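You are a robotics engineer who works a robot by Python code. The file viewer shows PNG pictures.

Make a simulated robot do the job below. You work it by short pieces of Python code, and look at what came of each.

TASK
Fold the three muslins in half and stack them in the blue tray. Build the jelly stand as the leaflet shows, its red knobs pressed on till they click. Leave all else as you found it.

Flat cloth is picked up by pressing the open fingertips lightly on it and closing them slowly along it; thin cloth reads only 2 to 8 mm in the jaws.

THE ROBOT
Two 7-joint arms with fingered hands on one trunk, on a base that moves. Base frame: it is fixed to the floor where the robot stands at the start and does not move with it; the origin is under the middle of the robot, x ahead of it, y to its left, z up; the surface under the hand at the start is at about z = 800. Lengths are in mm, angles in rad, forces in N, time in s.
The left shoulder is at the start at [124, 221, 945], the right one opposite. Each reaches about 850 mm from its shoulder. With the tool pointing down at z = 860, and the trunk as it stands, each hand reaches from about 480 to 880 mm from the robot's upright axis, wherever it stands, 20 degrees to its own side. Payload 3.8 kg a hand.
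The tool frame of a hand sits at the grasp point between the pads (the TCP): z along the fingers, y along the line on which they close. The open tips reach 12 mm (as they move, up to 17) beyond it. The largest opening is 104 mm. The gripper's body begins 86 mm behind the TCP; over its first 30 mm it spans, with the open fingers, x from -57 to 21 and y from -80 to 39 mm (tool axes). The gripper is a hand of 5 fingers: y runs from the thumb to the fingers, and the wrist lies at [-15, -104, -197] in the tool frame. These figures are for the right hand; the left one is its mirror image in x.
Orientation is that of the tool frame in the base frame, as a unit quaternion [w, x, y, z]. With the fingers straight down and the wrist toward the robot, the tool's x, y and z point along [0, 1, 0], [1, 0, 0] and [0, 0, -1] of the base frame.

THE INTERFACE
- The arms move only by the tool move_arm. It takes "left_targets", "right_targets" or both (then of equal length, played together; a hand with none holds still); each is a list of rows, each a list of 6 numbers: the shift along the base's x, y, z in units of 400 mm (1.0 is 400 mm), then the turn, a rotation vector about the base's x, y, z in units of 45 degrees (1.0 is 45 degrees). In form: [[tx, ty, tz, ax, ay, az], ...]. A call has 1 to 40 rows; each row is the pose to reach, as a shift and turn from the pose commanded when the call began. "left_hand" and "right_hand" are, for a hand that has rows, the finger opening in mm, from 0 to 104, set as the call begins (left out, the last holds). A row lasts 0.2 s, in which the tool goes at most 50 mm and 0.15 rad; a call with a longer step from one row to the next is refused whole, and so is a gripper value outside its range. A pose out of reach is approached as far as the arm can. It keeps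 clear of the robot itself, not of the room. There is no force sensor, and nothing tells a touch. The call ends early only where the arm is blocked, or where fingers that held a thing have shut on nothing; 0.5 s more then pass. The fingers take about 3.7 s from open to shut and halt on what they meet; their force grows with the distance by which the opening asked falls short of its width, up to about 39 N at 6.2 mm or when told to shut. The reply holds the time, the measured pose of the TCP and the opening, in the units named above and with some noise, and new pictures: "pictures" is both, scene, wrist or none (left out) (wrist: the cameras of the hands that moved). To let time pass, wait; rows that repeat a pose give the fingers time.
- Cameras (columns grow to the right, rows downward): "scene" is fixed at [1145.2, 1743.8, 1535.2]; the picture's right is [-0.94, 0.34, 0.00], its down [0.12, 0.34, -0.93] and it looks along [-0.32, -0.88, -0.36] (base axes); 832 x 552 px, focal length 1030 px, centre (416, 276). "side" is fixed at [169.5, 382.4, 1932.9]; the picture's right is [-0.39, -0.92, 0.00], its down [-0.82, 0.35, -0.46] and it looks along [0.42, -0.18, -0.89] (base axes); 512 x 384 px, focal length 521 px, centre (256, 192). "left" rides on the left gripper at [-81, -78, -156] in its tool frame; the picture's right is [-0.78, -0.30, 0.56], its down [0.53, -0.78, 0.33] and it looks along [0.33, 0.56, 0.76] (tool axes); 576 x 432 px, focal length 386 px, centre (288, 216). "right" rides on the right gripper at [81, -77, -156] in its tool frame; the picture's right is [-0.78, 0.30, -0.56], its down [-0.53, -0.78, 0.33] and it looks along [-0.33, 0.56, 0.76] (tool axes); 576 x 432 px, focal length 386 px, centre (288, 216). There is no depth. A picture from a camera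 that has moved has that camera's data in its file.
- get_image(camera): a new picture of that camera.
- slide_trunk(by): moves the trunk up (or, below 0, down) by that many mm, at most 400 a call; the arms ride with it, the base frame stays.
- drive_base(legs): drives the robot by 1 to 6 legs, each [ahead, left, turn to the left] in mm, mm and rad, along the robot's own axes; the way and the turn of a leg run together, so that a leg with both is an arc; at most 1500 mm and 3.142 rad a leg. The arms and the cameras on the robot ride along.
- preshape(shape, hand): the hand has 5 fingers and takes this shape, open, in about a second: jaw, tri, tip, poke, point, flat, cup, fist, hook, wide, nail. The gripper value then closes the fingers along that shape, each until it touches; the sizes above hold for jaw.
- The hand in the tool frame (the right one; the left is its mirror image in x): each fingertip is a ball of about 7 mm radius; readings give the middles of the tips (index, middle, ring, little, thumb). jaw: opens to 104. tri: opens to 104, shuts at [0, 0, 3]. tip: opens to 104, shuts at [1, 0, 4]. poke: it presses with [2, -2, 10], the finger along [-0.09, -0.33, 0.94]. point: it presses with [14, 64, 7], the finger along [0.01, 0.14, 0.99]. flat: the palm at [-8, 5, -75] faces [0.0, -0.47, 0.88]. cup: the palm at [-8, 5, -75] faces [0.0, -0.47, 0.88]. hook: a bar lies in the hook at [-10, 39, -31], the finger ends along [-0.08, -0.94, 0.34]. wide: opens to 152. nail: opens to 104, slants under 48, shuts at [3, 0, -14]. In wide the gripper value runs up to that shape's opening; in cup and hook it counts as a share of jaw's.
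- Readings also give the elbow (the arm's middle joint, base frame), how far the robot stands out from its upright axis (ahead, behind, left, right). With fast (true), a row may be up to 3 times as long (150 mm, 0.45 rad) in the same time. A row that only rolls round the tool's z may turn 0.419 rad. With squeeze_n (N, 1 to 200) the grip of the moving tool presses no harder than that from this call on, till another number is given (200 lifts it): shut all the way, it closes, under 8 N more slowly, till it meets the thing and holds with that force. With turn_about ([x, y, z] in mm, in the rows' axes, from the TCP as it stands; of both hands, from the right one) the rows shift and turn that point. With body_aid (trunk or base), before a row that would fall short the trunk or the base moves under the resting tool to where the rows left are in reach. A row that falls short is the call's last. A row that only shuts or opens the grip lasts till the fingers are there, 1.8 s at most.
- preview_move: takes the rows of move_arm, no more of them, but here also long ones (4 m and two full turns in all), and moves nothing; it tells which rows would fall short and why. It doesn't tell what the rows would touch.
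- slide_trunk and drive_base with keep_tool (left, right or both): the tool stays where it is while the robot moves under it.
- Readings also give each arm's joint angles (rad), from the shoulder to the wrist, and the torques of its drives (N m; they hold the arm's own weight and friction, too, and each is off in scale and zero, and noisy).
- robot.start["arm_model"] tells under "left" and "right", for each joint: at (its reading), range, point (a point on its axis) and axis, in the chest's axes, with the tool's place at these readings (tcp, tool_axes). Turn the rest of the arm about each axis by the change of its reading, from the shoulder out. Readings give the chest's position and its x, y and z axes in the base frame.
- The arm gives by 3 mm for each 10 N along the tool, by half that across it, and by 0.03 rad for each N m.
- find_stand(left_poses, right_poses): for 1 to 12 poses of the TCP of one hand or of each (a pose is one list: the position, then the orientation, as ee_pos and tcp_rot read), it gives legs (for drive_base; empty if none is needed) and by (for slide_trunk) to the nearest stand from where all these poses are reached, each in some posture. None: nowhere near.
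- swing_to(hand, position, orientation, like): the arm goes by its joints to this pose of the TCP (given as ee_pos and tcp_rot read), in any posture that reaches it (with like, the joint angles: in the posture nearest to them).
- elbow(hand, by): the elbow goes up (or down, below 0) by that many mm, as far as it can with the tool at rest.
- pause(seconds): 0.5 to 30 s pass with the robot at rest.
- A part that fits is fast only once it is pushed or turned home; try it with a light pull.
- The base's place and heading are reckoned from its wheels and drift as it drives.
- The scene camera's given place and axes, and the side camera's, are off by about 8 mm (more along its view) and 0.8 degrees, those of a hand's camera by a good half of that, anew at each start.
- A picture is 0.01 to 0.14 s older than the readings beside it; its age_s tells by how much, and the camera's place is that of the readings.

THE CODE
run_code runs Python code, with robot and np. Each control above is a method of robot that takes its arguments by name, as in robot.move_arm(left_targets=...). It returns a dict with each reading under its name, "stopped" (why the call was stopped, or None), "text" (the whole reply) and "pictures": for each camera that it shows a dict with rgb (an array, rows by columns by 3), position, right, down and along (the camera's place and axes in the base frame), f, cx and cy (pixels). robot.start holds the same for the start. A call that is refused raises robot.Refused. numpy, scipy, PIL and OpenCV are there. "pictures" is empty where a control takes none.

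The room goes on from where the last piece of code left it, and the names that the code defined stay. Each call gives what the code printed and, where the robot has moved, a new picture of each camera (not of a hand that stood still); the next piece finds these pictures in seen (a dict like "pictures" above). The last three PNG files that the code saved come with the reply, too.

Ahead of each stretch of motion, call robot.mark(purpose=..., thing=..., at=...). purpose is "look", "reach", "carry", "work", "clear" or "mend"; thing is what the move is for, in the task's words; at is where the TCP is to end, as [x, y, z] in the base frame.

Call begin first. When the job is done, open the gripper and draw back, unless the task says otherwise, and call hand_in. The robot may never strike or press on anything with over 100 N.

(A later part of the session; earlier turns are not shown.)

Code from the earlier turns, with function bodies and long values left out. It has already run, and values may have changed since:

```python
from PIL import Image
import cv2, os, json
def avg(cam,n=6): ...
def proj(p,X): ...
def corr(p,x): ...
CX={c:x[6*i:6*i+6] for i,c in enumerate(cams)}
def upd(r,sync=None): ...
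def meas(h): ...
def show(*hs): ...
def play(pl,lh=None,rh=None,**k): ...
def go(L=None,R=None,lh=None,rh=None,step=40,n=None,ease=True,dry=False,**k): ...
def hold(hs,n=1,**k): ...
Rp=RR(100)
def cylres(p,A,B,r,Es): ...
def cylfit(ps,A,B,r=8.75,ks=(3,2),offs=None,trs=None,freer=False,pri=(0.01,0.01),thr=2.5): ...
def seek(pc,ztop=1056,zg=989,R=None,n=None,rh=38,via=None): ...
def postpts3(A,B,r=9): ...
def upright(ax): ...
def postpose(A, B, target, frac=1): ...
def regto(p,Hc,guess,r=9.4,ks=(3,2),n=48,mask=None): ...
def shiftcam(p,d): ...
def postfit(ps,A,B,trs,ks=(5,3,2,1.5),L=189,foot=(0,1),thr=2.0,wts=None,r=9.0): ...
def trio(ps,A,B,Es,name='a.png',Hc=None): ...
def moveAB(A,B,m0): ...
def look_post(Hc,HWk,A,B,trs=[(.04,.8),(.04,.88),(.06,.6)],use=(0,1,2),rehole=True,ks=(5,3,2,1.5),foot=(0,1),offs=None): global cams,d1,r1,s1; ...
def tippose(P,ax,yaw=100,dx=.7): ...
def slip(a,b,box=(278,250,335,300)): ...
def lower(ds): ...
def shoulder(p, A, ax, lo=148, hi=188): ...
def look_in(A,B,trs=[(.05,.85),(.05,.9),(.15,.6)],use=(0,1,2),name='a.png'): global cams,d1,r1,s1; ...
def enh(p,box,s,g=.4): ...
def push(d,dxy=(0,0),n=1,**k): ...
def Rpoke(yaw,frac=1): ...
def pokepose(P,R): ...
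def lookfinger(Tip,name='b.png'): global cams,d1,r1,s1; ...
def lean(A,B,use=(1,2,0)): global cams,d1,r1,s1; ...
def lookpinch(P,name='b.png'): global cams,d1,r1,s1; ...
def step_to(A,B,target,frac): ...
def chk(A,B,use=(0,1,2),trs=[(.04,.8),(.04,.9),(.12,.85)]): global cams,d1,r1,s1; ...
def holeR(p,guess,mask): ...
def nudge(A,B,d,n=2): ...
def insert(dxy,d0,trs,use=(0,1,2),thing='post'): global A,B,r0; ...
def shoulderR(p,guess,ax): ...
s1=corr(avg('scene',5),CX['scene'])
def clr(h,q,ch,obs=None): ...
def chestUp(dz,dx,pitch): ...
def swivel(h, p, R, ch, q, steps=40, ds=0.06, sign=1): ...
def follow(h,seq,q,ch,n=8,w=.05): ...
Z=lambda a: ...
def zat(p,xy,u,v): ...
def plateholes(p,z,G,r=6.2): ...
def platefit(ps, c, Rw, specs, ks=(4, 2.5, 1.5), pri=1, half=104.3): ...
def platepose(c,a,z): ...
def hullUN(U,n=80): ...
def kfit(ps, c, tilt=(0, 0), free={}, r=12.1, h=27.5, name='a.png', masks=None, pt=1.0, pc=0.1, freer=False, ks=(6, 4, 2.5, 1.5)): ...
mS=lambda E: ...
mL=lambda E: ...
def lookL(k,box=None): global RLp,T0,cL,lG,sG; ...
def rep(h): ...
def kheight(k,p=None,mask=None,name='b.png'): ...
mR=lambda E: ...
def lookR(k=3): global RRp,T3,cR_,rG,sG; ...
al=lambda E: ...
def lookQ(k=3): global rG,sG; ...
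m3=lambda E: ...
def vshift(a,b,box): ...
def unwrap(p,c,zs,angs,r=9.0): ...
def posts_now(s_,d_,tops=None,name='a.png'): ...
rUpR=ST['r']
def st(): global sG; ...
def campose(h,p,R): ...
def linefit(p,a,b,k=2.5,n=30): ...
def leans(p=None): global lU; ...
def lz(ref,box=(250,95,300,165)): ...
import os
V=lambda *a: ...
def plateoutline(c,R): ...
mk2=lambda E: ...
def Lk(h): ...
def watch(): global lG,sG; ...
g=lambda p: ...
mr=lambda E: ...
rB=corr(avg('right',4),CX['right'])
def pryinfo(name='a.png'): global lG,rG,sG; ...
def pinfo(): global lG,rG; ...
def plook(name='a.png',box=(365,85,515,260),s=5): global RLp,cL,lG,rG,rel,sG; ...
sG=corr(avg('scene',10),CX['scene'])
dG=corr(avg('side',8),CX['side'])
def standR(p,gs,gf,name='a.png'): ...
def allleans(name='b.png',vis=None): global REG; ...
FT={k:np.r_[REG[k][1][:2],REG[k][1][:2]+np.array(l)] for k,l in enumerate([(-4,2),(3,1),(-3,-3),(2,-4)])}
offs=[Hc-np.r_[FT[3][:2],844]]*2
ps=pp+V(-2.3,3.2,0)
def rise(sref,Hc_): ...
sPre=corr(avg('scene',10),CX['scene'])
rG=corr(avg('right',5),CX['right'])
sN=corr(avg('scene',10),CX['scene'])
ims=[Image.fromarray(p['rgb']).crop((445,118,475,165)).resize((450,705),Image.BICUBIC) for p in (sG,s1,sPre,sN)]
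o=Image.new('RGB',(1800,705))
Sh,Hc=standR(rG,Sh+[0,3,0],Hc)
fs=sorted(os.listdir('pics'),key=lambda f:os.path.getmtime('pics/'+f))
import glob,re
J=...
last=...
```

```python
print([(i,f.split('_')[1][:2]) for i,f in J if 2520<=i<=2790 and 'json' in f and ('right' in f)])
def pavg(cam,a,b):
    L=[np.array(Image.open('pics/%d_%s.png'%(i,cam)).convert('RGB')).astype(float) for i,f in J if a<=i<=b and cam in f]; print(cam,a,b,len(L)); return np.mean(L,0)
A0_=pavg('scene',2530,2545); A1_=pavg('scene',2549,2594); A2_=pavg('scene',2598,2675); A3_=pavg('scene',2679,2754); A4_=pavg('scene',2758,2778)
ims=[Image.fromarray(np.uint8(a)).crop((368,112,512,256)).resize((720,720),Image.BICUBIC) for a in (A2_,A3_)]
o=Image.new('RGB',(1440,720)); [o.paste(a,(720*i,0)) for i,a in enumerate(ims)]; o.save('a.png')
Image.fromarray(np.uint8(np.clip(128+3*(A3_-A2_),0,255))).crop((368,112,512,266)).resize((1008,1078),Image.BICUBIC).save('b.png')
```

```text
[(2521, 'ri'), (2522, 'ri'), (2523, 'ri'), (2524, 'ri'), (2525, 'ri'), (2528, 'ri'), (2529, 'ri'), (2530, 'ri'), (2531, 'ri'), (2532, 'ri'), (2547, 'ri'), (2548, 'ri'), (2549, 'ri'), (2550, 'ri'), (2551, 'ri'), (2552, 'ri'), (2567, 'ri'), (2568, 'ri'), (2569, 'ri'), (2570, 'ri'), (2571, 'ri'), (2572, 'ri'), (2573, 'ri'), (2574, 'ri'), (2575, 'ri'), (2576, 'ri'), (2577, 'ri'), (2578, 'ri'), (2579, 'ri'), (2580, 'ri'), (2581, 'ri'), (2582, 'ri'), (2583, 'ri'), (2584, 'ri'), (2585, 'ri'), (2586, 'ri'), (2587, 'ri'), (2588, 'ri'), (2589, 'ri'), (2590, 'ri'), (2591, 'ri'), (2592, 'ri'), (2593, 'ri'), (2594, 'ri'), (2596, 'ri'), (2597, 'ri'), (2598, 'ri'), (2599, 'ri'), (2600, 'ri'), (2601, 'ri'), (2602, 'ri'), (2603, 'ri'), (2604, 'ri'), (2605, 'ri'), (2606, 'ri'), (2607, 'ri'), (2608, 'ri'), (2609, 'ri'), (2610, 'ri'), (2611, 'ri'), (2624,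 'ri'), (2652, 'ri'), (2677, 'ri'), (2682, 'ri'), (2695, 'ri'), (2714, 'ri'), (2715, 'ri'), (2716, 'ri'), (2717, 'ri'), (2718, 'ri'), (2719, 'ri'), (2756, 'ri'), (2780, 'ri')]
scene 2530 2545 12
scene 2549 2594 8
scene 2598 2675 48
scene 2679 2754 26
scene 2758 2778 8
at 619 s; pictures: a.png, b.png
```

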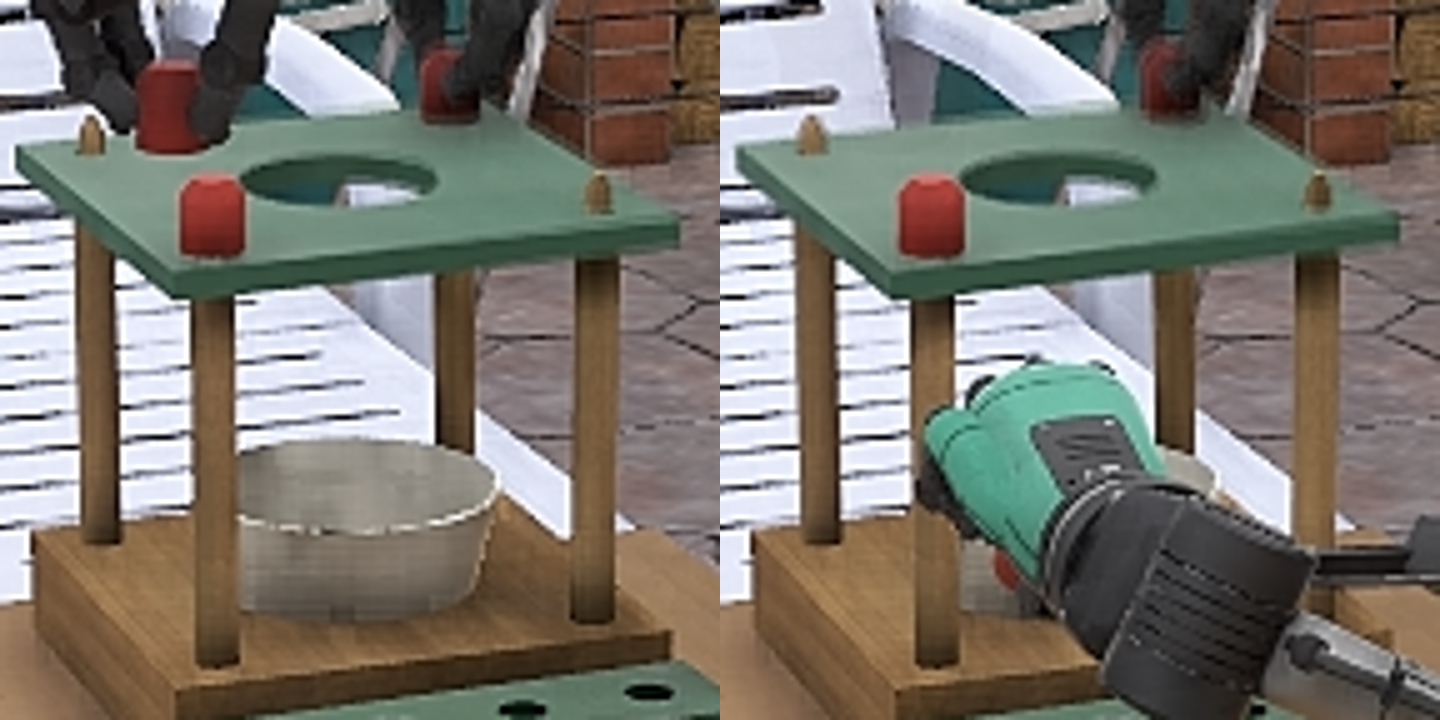

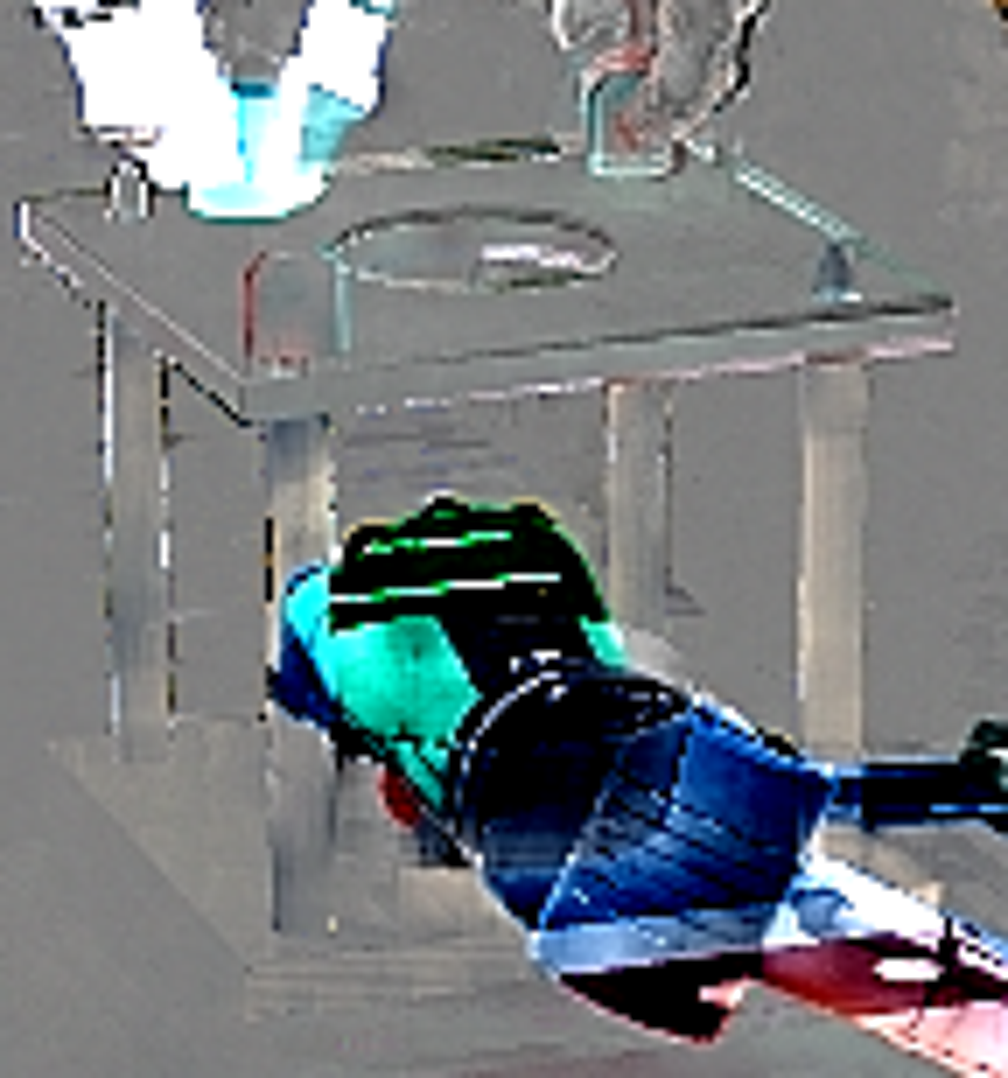

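```python
robot.mark(purpose='reach',thing='jelly stand post (light pull)',at=[340,-216,1020])
r=go(None,[(V(339,-216,1036),Rp)],n=2)
r=upd(robot.preshape(shape='tri',hand='right'))
tT3=V(-.5,1.0,0); pp=np.r_[Sh[:2]+[.2,.1],1019.5]-Rp@tT3
r=go(None,[(pp+[0,0,12],Rp),(pp,Rp)],n=6,rh=24); r0=r; rep('right')
rG=corr(avg('right',5),CX['right']); sG=corr(avg('scene',10),CX['scene'])
Sh,Hc=standR(rG,Sh,Hc); pm,Rm=meas('right'); print('tenon in tool',(Rm.T@(Sh+(Sh-Hc)*.06-pm)).round(1))
```

```text
None right [ 339.7 -216.6 1019. ] dev [-0.1  0.3 -0.5] gap 26.2 F [-0. -0. -0.] [[8.8, 18.8, 4.0], [-9.4, 19.5, 3.2], [-0.3, -18.4, 3.4]]
shoulder [ 340.2 -215.6 1006.5] foot [ 337.3 -217.6  850.5] lean [2.9 1.9] 0.14
tenon in tool [-0.9  0.9  3.1]
at 622 s; pictures: scene, right, side, a.png
```

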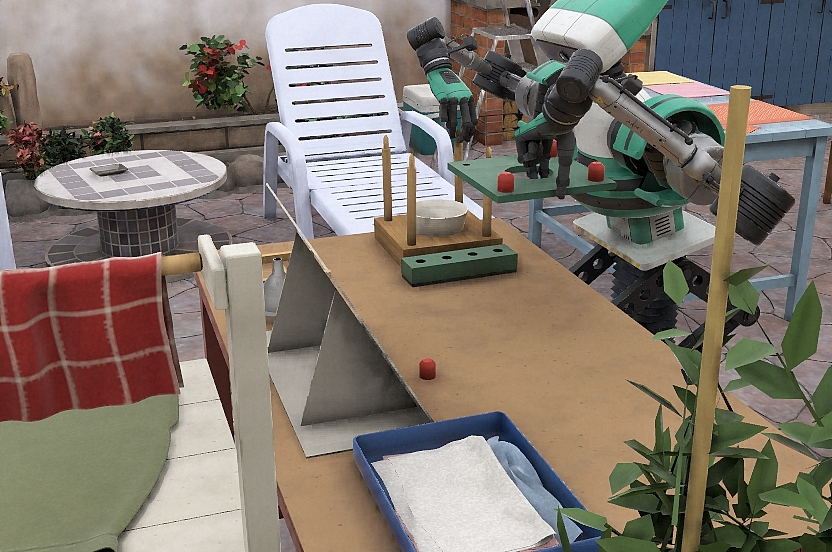

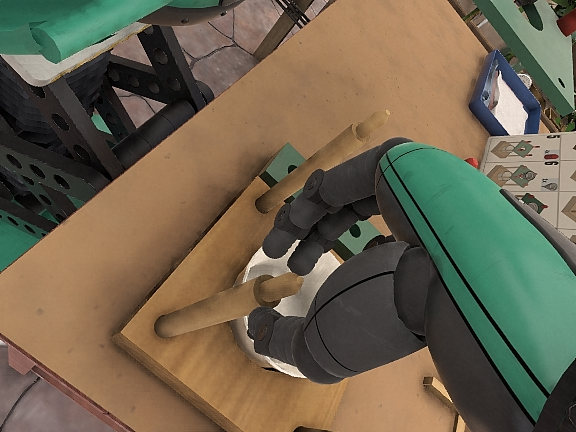

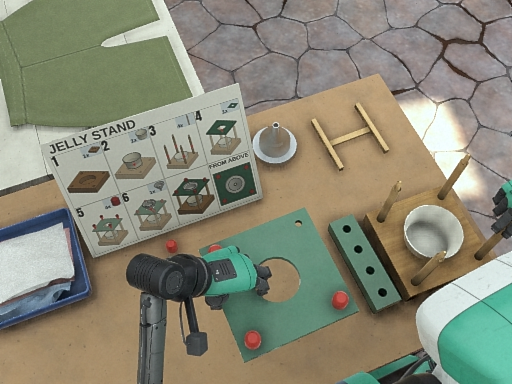

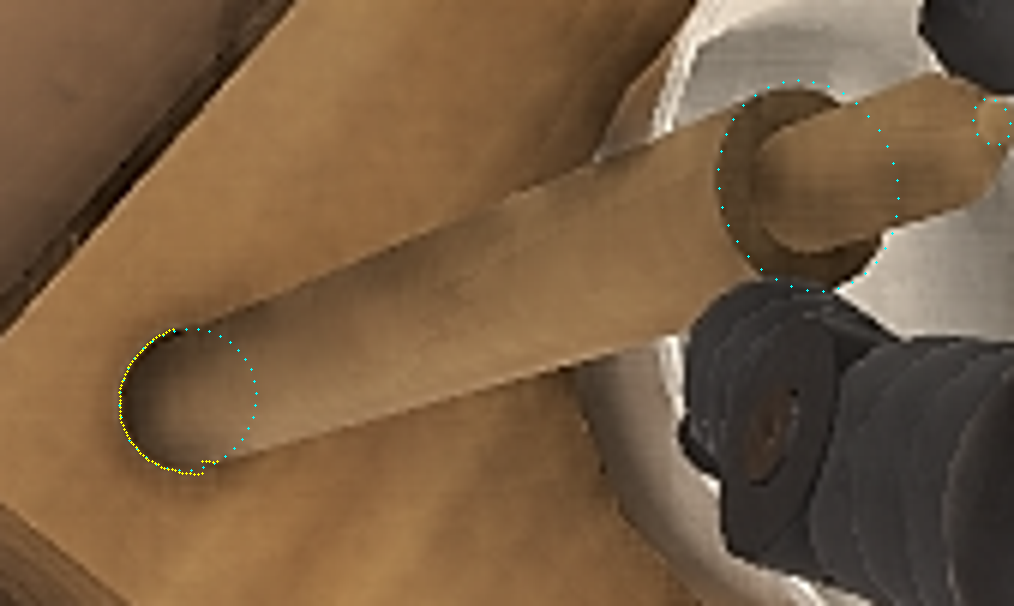

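```python
ax=(Sh-Hc)/156; pq=Sh+ax*(999-1006.5)-Rp@V(-.4,0,0)
r=go(None,[(pq,Rp)],n=3); r=hold(['right'],2,rh=0,squeeze_n=13); rep('right'); r0=r
ps=pq+np.r_[-(Sh-Hc)[:2]*.9,0]+V(-.5,0,0)
r=play({'right':[((pq+ps)/2,Rp),(ps,Rp)]}); rep('right'); r0=r
sA=corr(avg('scene',10),CX['scene']); rA=corr(avg('right',4),CX['right']); zA=meas('right')[0][2]
def tenonshift(a,b,box=(285,262,322,298)): return [float(v) for v in vshift(a,b,box)]
robot.mark(purpose='work',thing='jelly stand post (light pull)',at=list(ps+[0,0,3]))
r=play({'right':[(ps+[0,0,1.5],Rp),(ps+[0,0,3],Rp)]}); rep('right')
def cmp2(name='a.png',hk=None):
    global rB,sB
    rB=corr(avg('right',4),CX['right']); sB=corr(avg('scene',10),CX['scene']); u,v=proj(shiftcam(sB,offs[0]),np.r_[Hc[:2],1010]).astype(int)
    ims=[Image.fromarray(p['rgb']).crop((250,235,350,335)).resize((560,560),Image.BICUBIC) for p in (rA,rB)]+[Image.fromarray(p['rgb']).crop((u-10,v-20,u+10,v+20)).resize((280,560),Image.BICUBIC) for p in (sA,sB)]
    o=Image.new('RGB',(1680,560)); x=0
    for a in ims: o.paste(a,(x,0)); x+=a.width
    o.save(name)
cmp2()
```

```text
None right [ 339.6 -215.9  998.8] dev [-0.1 -0.1 -0.2] gap 9.2 F [-0.6  0.4 -1.1] [[8.7, 6.9, 3.9], [-8.8, 10.3, 3.8], [-0.5, -15.4, 3.1]]
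None right [ 336.7 -217.   998.7] dev [ 0.1  0.5 -0.3] gap 9.2 F [1.7 0.7 1.8] [[8.7, 6.9, 3.9], [-8.8, 10.3, 3.8], [-0.5, -15.4, 3.1]]
None right [ 337.1 -217.4  999.6] dev [ 0.5  0.1 -2.4] gap 9.9 F [-1.4 -1.  -5.9] [[7.5, 6.9, 2.6], [-8.8, 10.3, 3.8], [-0.5, -15.4, 3.1]]
at 627 s; pictures: scene, right, side, a.png
```

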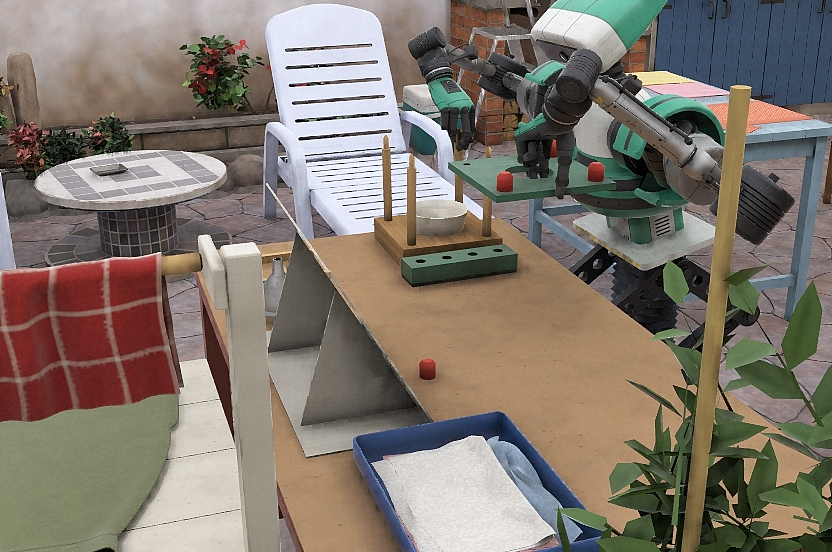

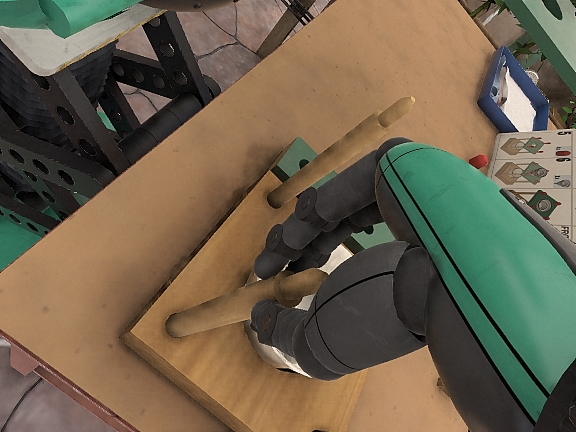

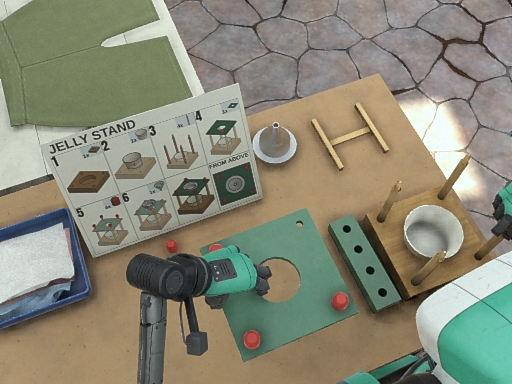

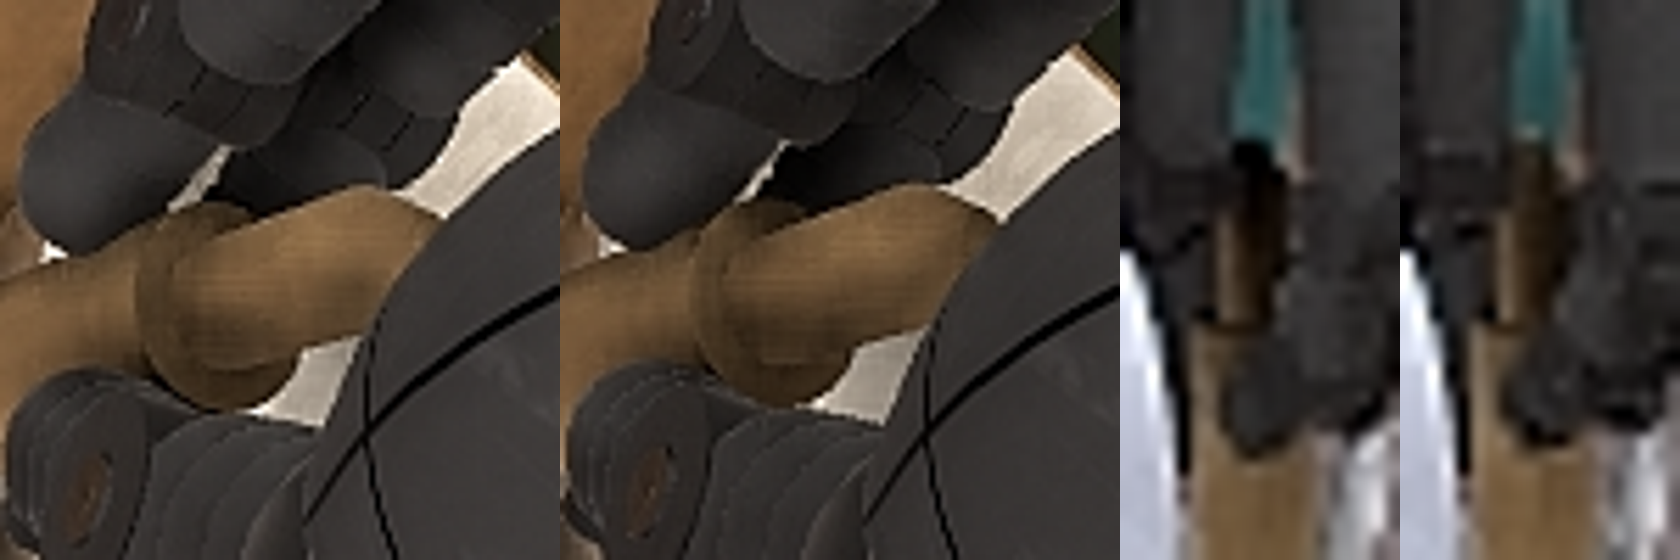

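```python
def leave_post(ps):
    robot.mark(purpose='clear',thing='jelly stand post',at=list(np.r_[ps[:2],1052]))
    r=play({'right':[(ps,Rp)]}); r=hold(['right'],1,rh=32); rep('right')
def to_post(k,g,frm):
    global rG,sG,dG,Sh,Hc,offs
    robot.mark(purpose='reach',thing='jelly stand post (light pull)',at=list(np.r_[g,1050]))
    mid=(frm[:2]+g)/2
    Rw=[(np.r_[frm[:2],1036],Rp),(np.r_[frm[:2]+(g-frm[:2])*.12,1058],Rp),(np.r_[mid,1066],Rp),(np.r_[g,1052],Rp)]
    r=go(None,Rw,step=30); show('right')
    rG=corr(avg('right',5),CX['right']); sG=corr(avg('scene',10),CX['scene']); dG=corr(avg('side',8),CX['side'])
leave_post(ps); to_post(2,V(339,-57),ps)
Sh,Hc=standR(rG,V(338,-57.5),V(341,-57.5)); allleans()
```

```text
None right [ 336.6 -217.6  998.9] dev [ 0.  -0.1 -0.1] gap 32.3 F [-0.8 -0.7 -0.5] [[8.9, 22.4, 3.9], [-8.6, 23.4, 4.4], [-0.3, -24.1, 2.7]]
right [ 339.   -57.1 1051.9] ypr [100.2   0.    0.1] gap 32.3 dev [ 0.  -0.1 -0.1] q [2.122, 1.093, -1.255, 2.283, 2.365, -1.318, -0.428] tq [7.73, -0.41, 5.83, -2.98, 0.4, 0.74, -0.25] elbow [268.9, -445.1, 1127.8]
base [39.7, 20.1, 0.001] chest [79.5, 21.4, 1078.4] t 631.6
shoulder [ 336.5  -62.  1006.5] foot [339.5 -57.7 850.5] lean [-3.  -4.3] 0.23
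0 foot [506.2 -71.5] lean [-1.9 -0.4] 0.06
1 foot [ 501.2 -231.8] lean [1.8 1.3] 0.11
2 foot [345.3 -70.6] lean [-0.8  5.8] 0.17
3 foot [ 340.9 -226.7] lean [2.3 0.5] 0.12
at 632 s; pictures: scene, right, side, a.png, b.png
```

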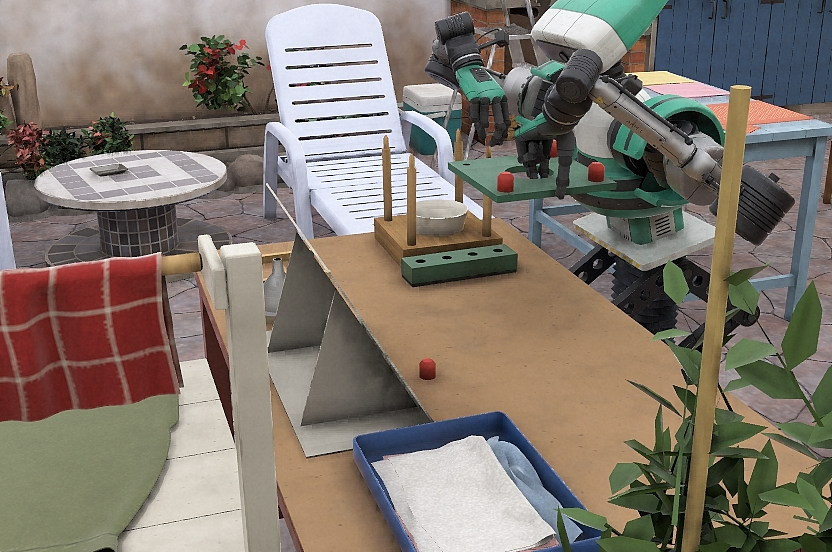

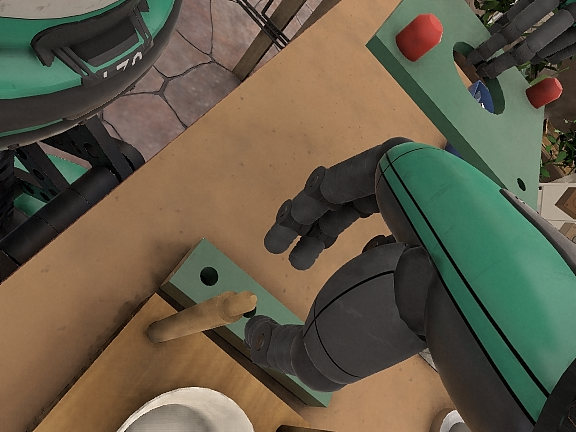

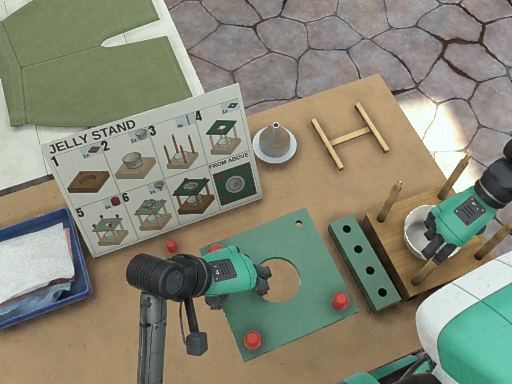

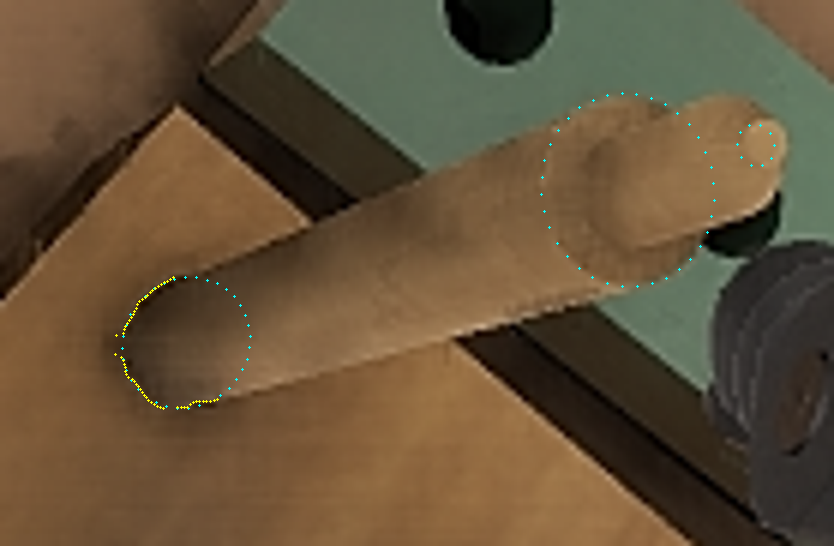

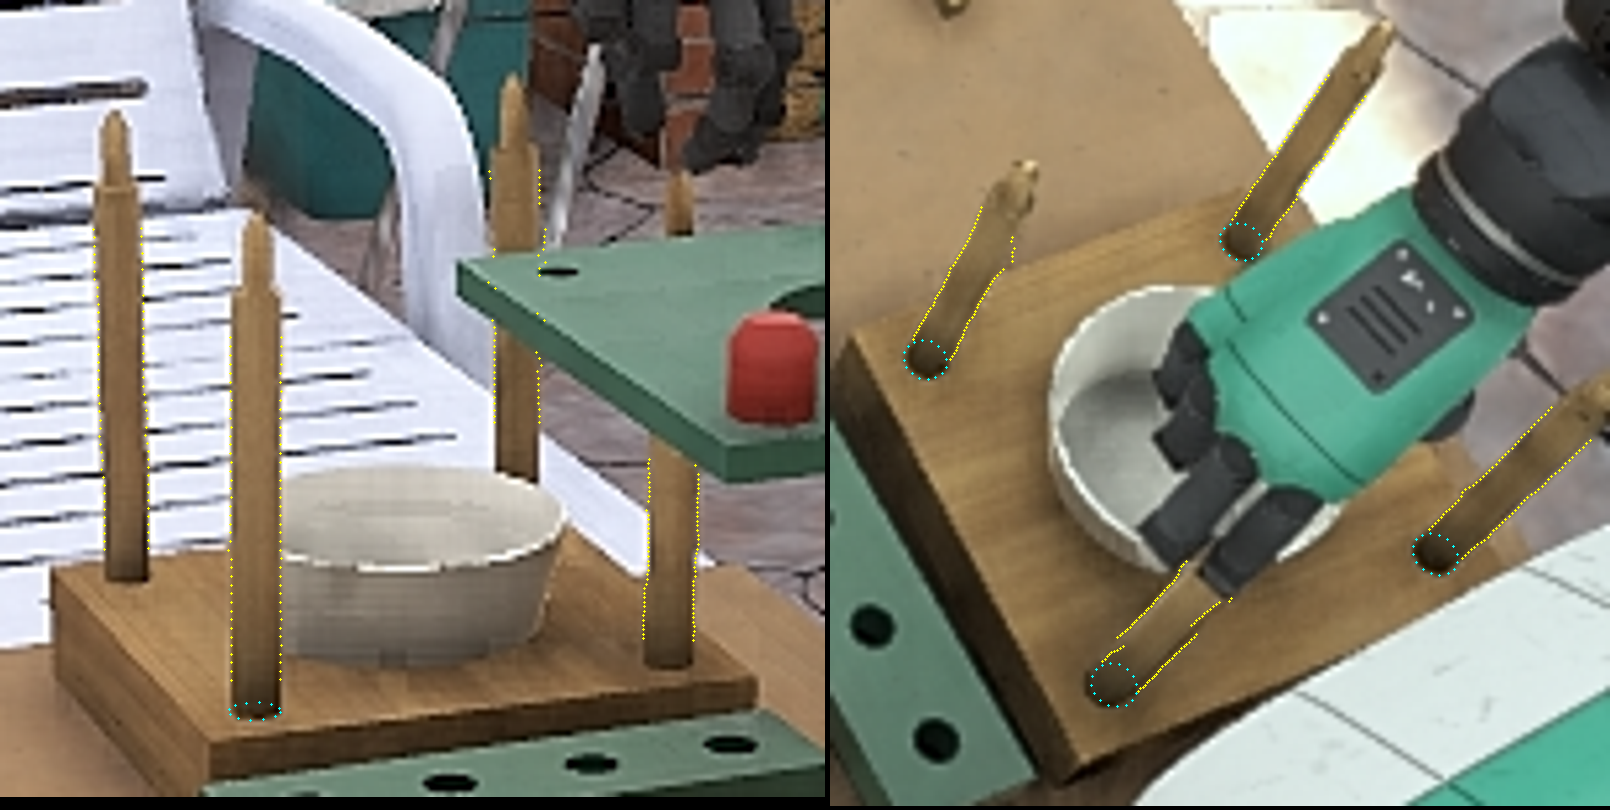

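```python
def grip_post(k):
    global pq,r0,offs
    offs=[Hc-np.r_[FT[k][:2],844]]*2
    ax=(Sh-Hc)/156; pq=Sh+ax*(999-1006.5)-Rp@V(-.6,-1.0,0); pt=Sh+ax*28
    r=go(None,[(np.r_[pq[:2],1030],Rp),(pq,Rp)],n=5,rh=28); r0=r
    if r['stopped'] or abs((meas('right')[0]-pq)[2])>2: rep('right'); return False
    r=hold(['right'],2,rh=0,squeeze_n=13); rep('right'); r0=r; return True
def pull_post(p,d=3):
    global sA,rA
    sA=corr(avg('scene',10),CX['scene']); rA=corr(avg('right',4),CX['right']); zA=meas('right')[0][2]
    robot.mark(purpose='work',thing='jelly stand post (light pull)',at=list(p+[0,0,d]))
    r=play({'right':[(p+[0,0,d/2],Rp),(p+[0,0,d],Rp)]}); rep('right'); print('TCP rose',round(meas('right')[0][2]-zA,1)); cmp2()
if grip_post(2): pull_post(pq)
```

```text
None right [335.6 -61.1 998.6] dev [-0.3 -0.2 -0.4] gap 10.1 F [-0.   1.1 -1.3] [[8.2, 4.3, 2.9], [-9.1, 11.5, 3.8], [1.0, -14.4, 1.5]]
None right [ 336.2  -60.8 1001.2] dev [ 0.3  0.1 -0.8] gap 6.9 F [-0.5 -0.4 -2.7] [[5.9, 1.6, 2.2], [-9.1, 11.5, 3.8], [1.5, -13.0, 3.1]]
TCP rose 2.6
at 636 s; pictures: scene, right, side, a.png
```

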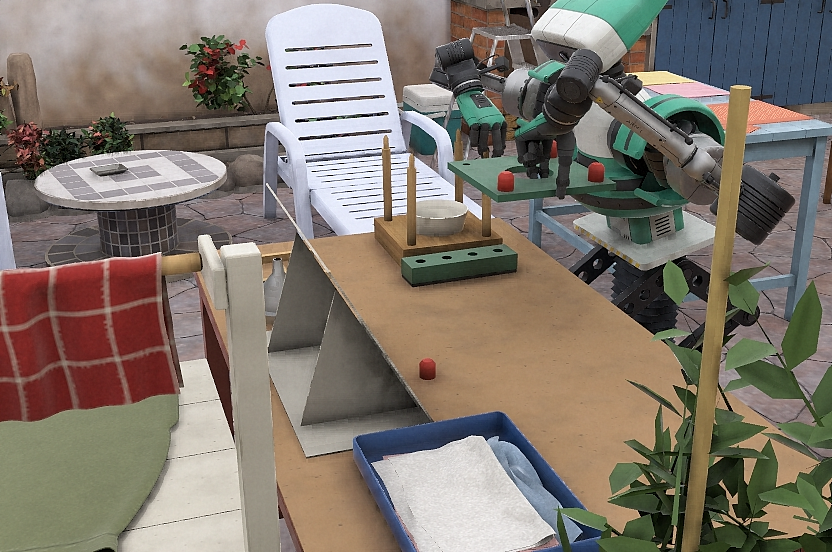

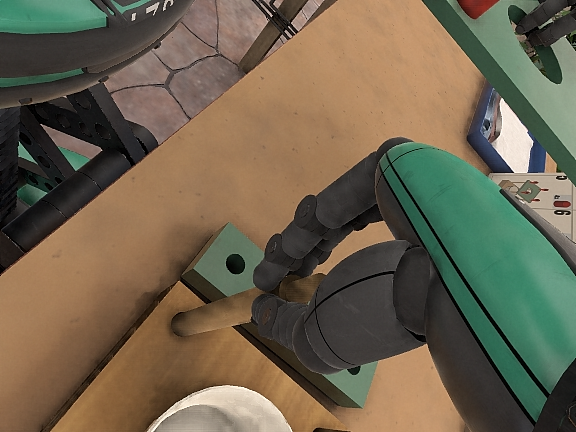

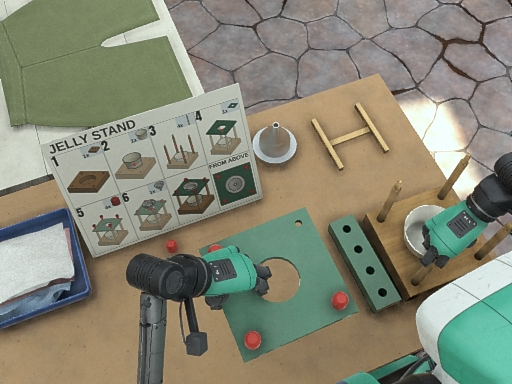

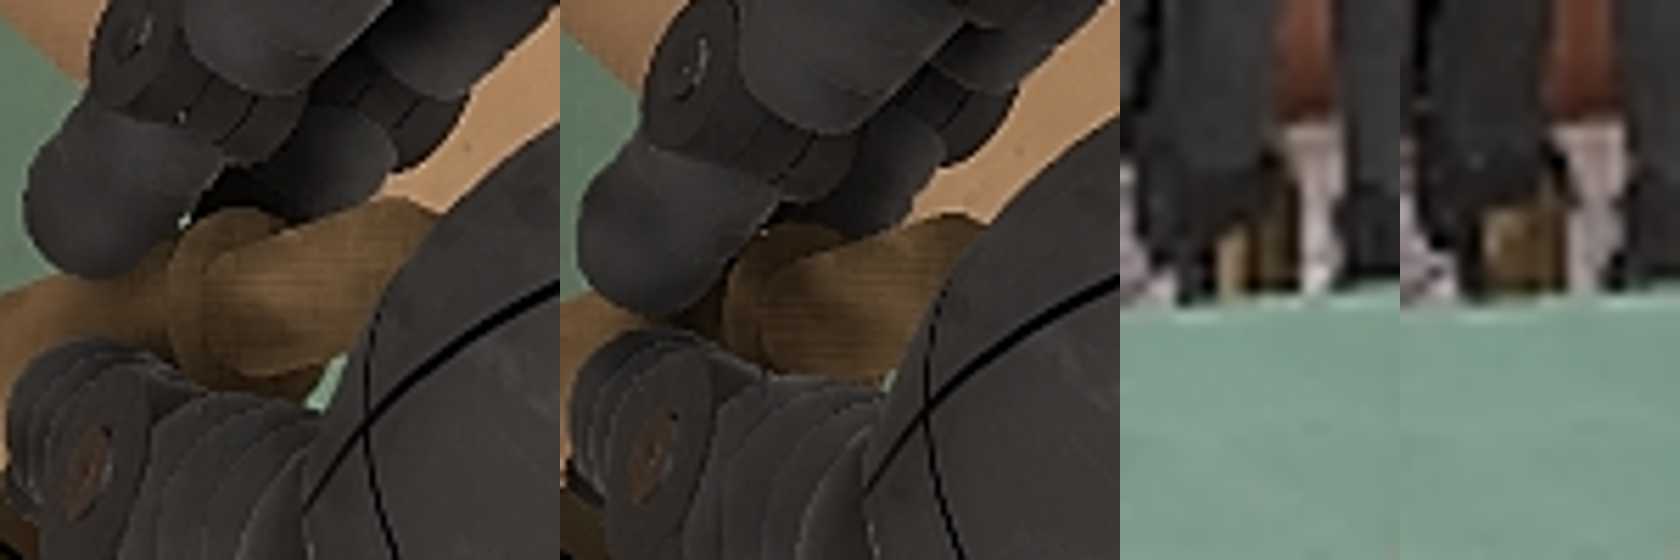

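```python
robot.mark(purpose='mend',thing='jelly stand post (grip anew)',at=list(pq))
r=play({'right':[(pq+[1.5,1,2],Rp),(pq+[2.5,2,0],Rp)]},rh=28); rep('right')
rG=corr(avg('right',5),CX['right']); sG=corr(avg('scene',10),CX['scene'])
Sh,Hc=standR(rG,Sh+[2.5,1.5,0],Hc); pm,Rm=meas('right'); print('shank in tool',(Rm.T@(Sh-(Sh-Hc)*.07-pm)).round(1))
```

```text
None right [338.7 -59.  998.7] dev [ 0.3 -0.1 -0.3] gap 20.4 F [-0.3 -1.1  1.4] [[7.6, 12.4, 3.7], [-9.8, 19.5, 4.8], [0.8, -20.0, 2.8]]
shoulder [ 343.8  -59.2 1006.5] foot [340.1 -57.6 850.5] lean [ 3.7 -1.6] 0.13
shank in tool [-4.7 -1.   3.1]
at 637 s; pictures: scene, right, side, a.png
```

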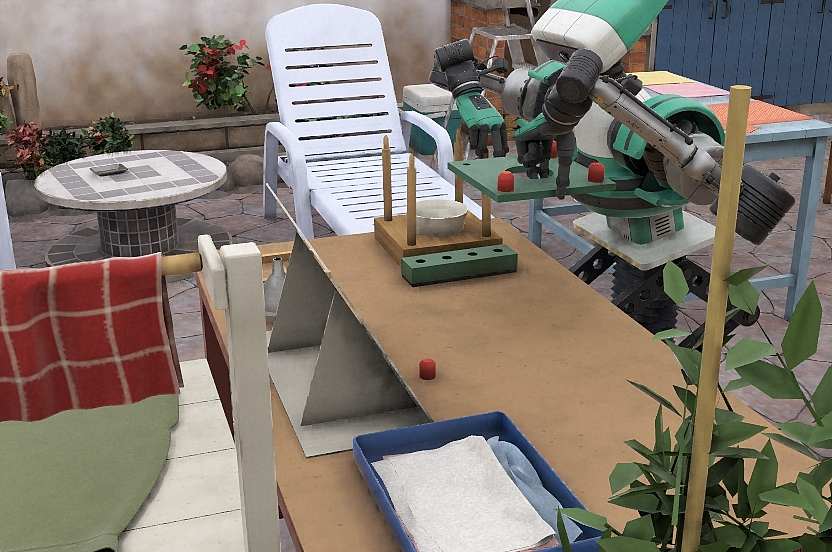

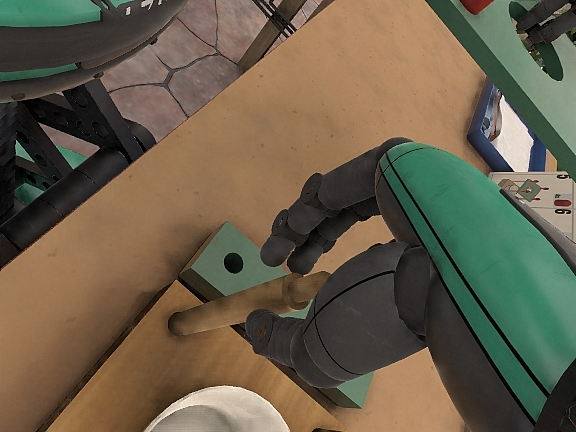

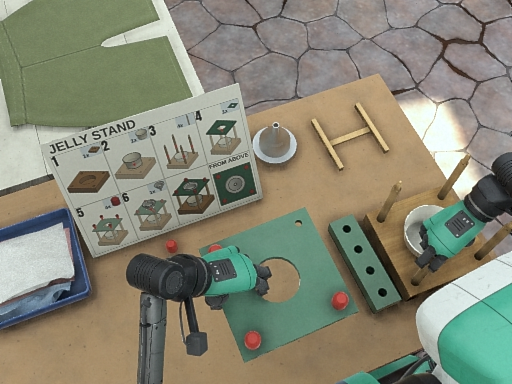

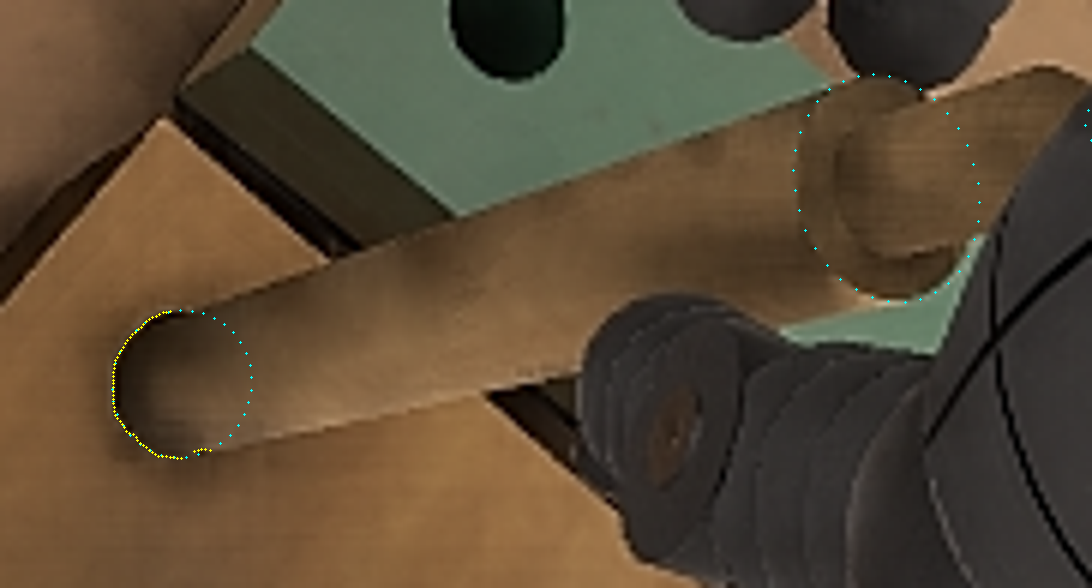

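```python
pq=Sh+(Sh-Hc)/156*(-11)+V(0,0,3.5)-Rp@V(.2,.3,0)
r=go(None,[(pq,Rp)],n=2); r=hold(['right'],2,rh=0,squeeze_n=12); r0=r; rep('right')
t=r['right_fingertips']
if abs(t[0][1]-t[1][1])<5: pull_post(pq)
```

```text
None right [343.8 -59.3 998.4] dev [ 0.1  0.1 -0.6] gap 11.1 F [-0. -0. -0.] [[9.5, 9.5, 3.3], [-9.1, 10.9, 4.4], [-0.2, -14.2, 2.8]]
None right [ 344.1  -59.7 1000.1] dev [ 0.4 -0.3 -1.9] gap 10.7 F [-0.2 -0.1 -4.4] [[8.7, 9.4, 3.2], [-9.7, 12.3, 3.6], [-0.2, -14.2, 2.8]]
TCP rose 1.7
at 641 s; pictures: scene, right, side, a.png
```

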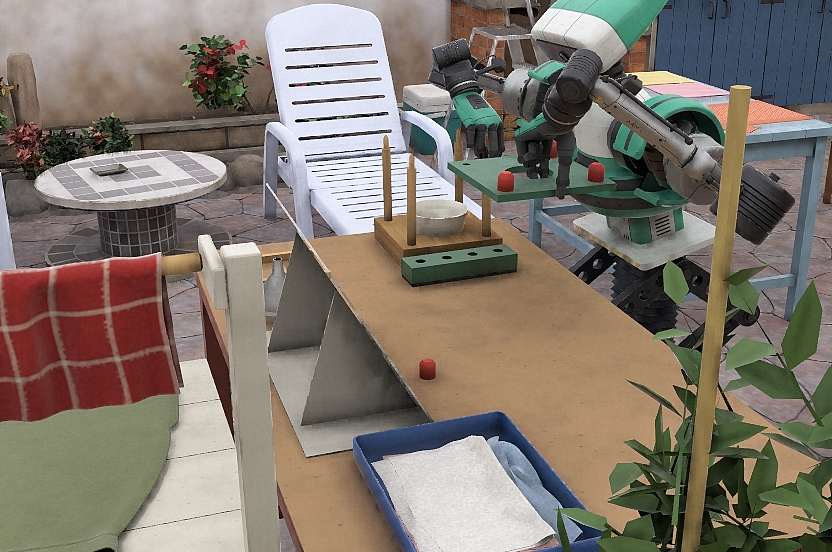

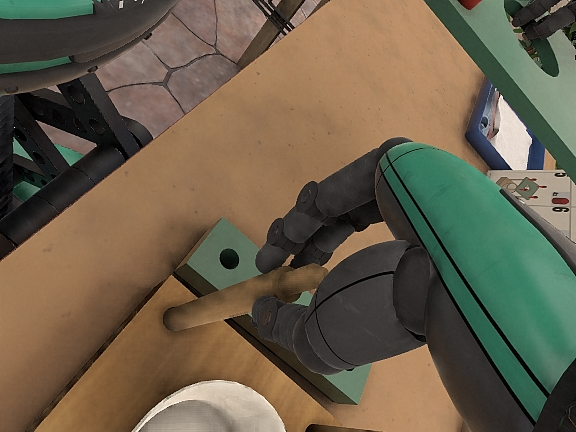

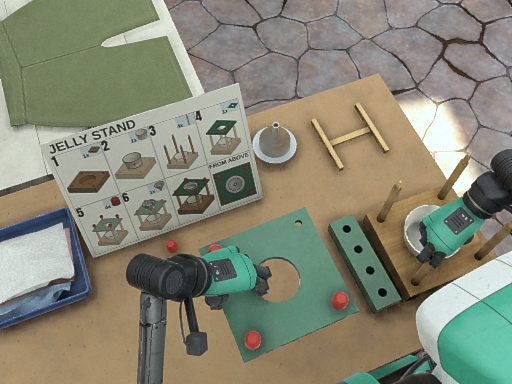

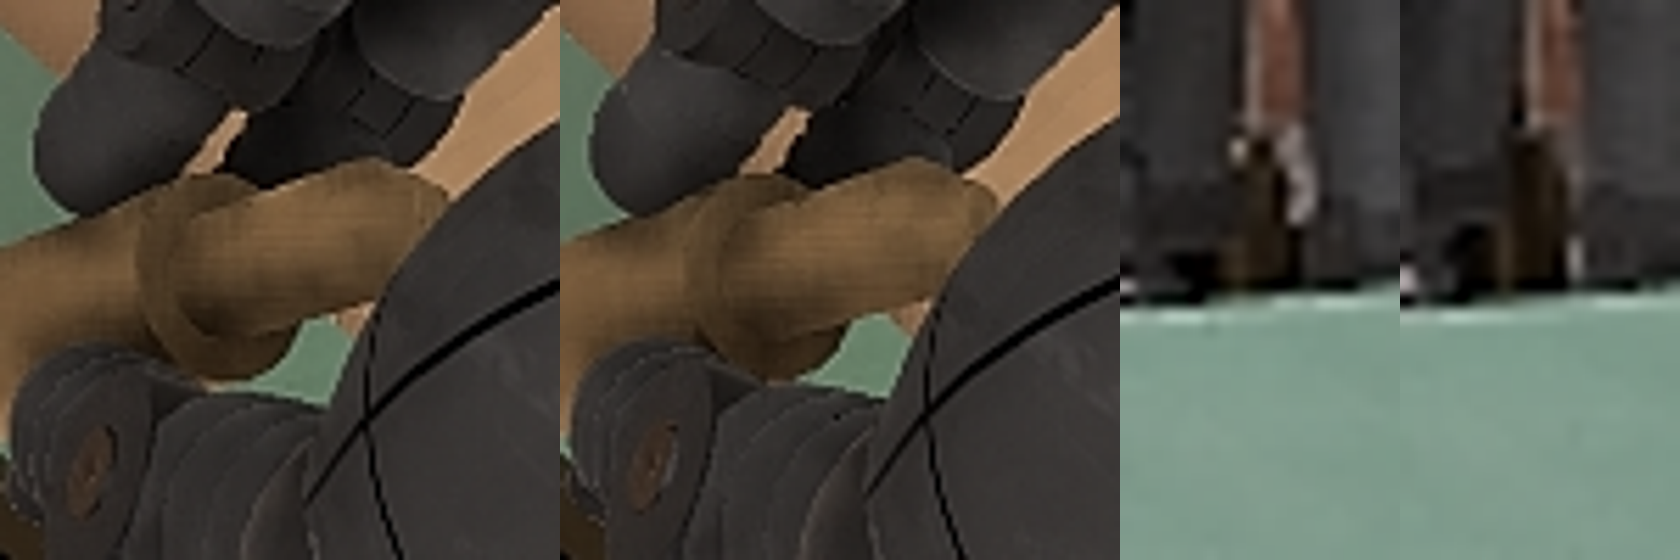

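```python
ps=pq+V(-4.6,1.4,0)
r=play({'right':[((pq+ps)/2+[0,0,3],Rp),(ps+[0,0,3],Rp)]}); rep('right'); cmp2()
```

```text
None right [ 339.7  -58.3 1000. ] dev [ 0.6 -0.3 -2. ] gap 10.9 F [ 1.2  0.4 -5. ] [[8.2, 10.2, 4.1], [-8.7, 11.0, 4.4], [-0.2, -14.2, 2.8]]
at 642 s; pictures: scene, right, side, a.png
```

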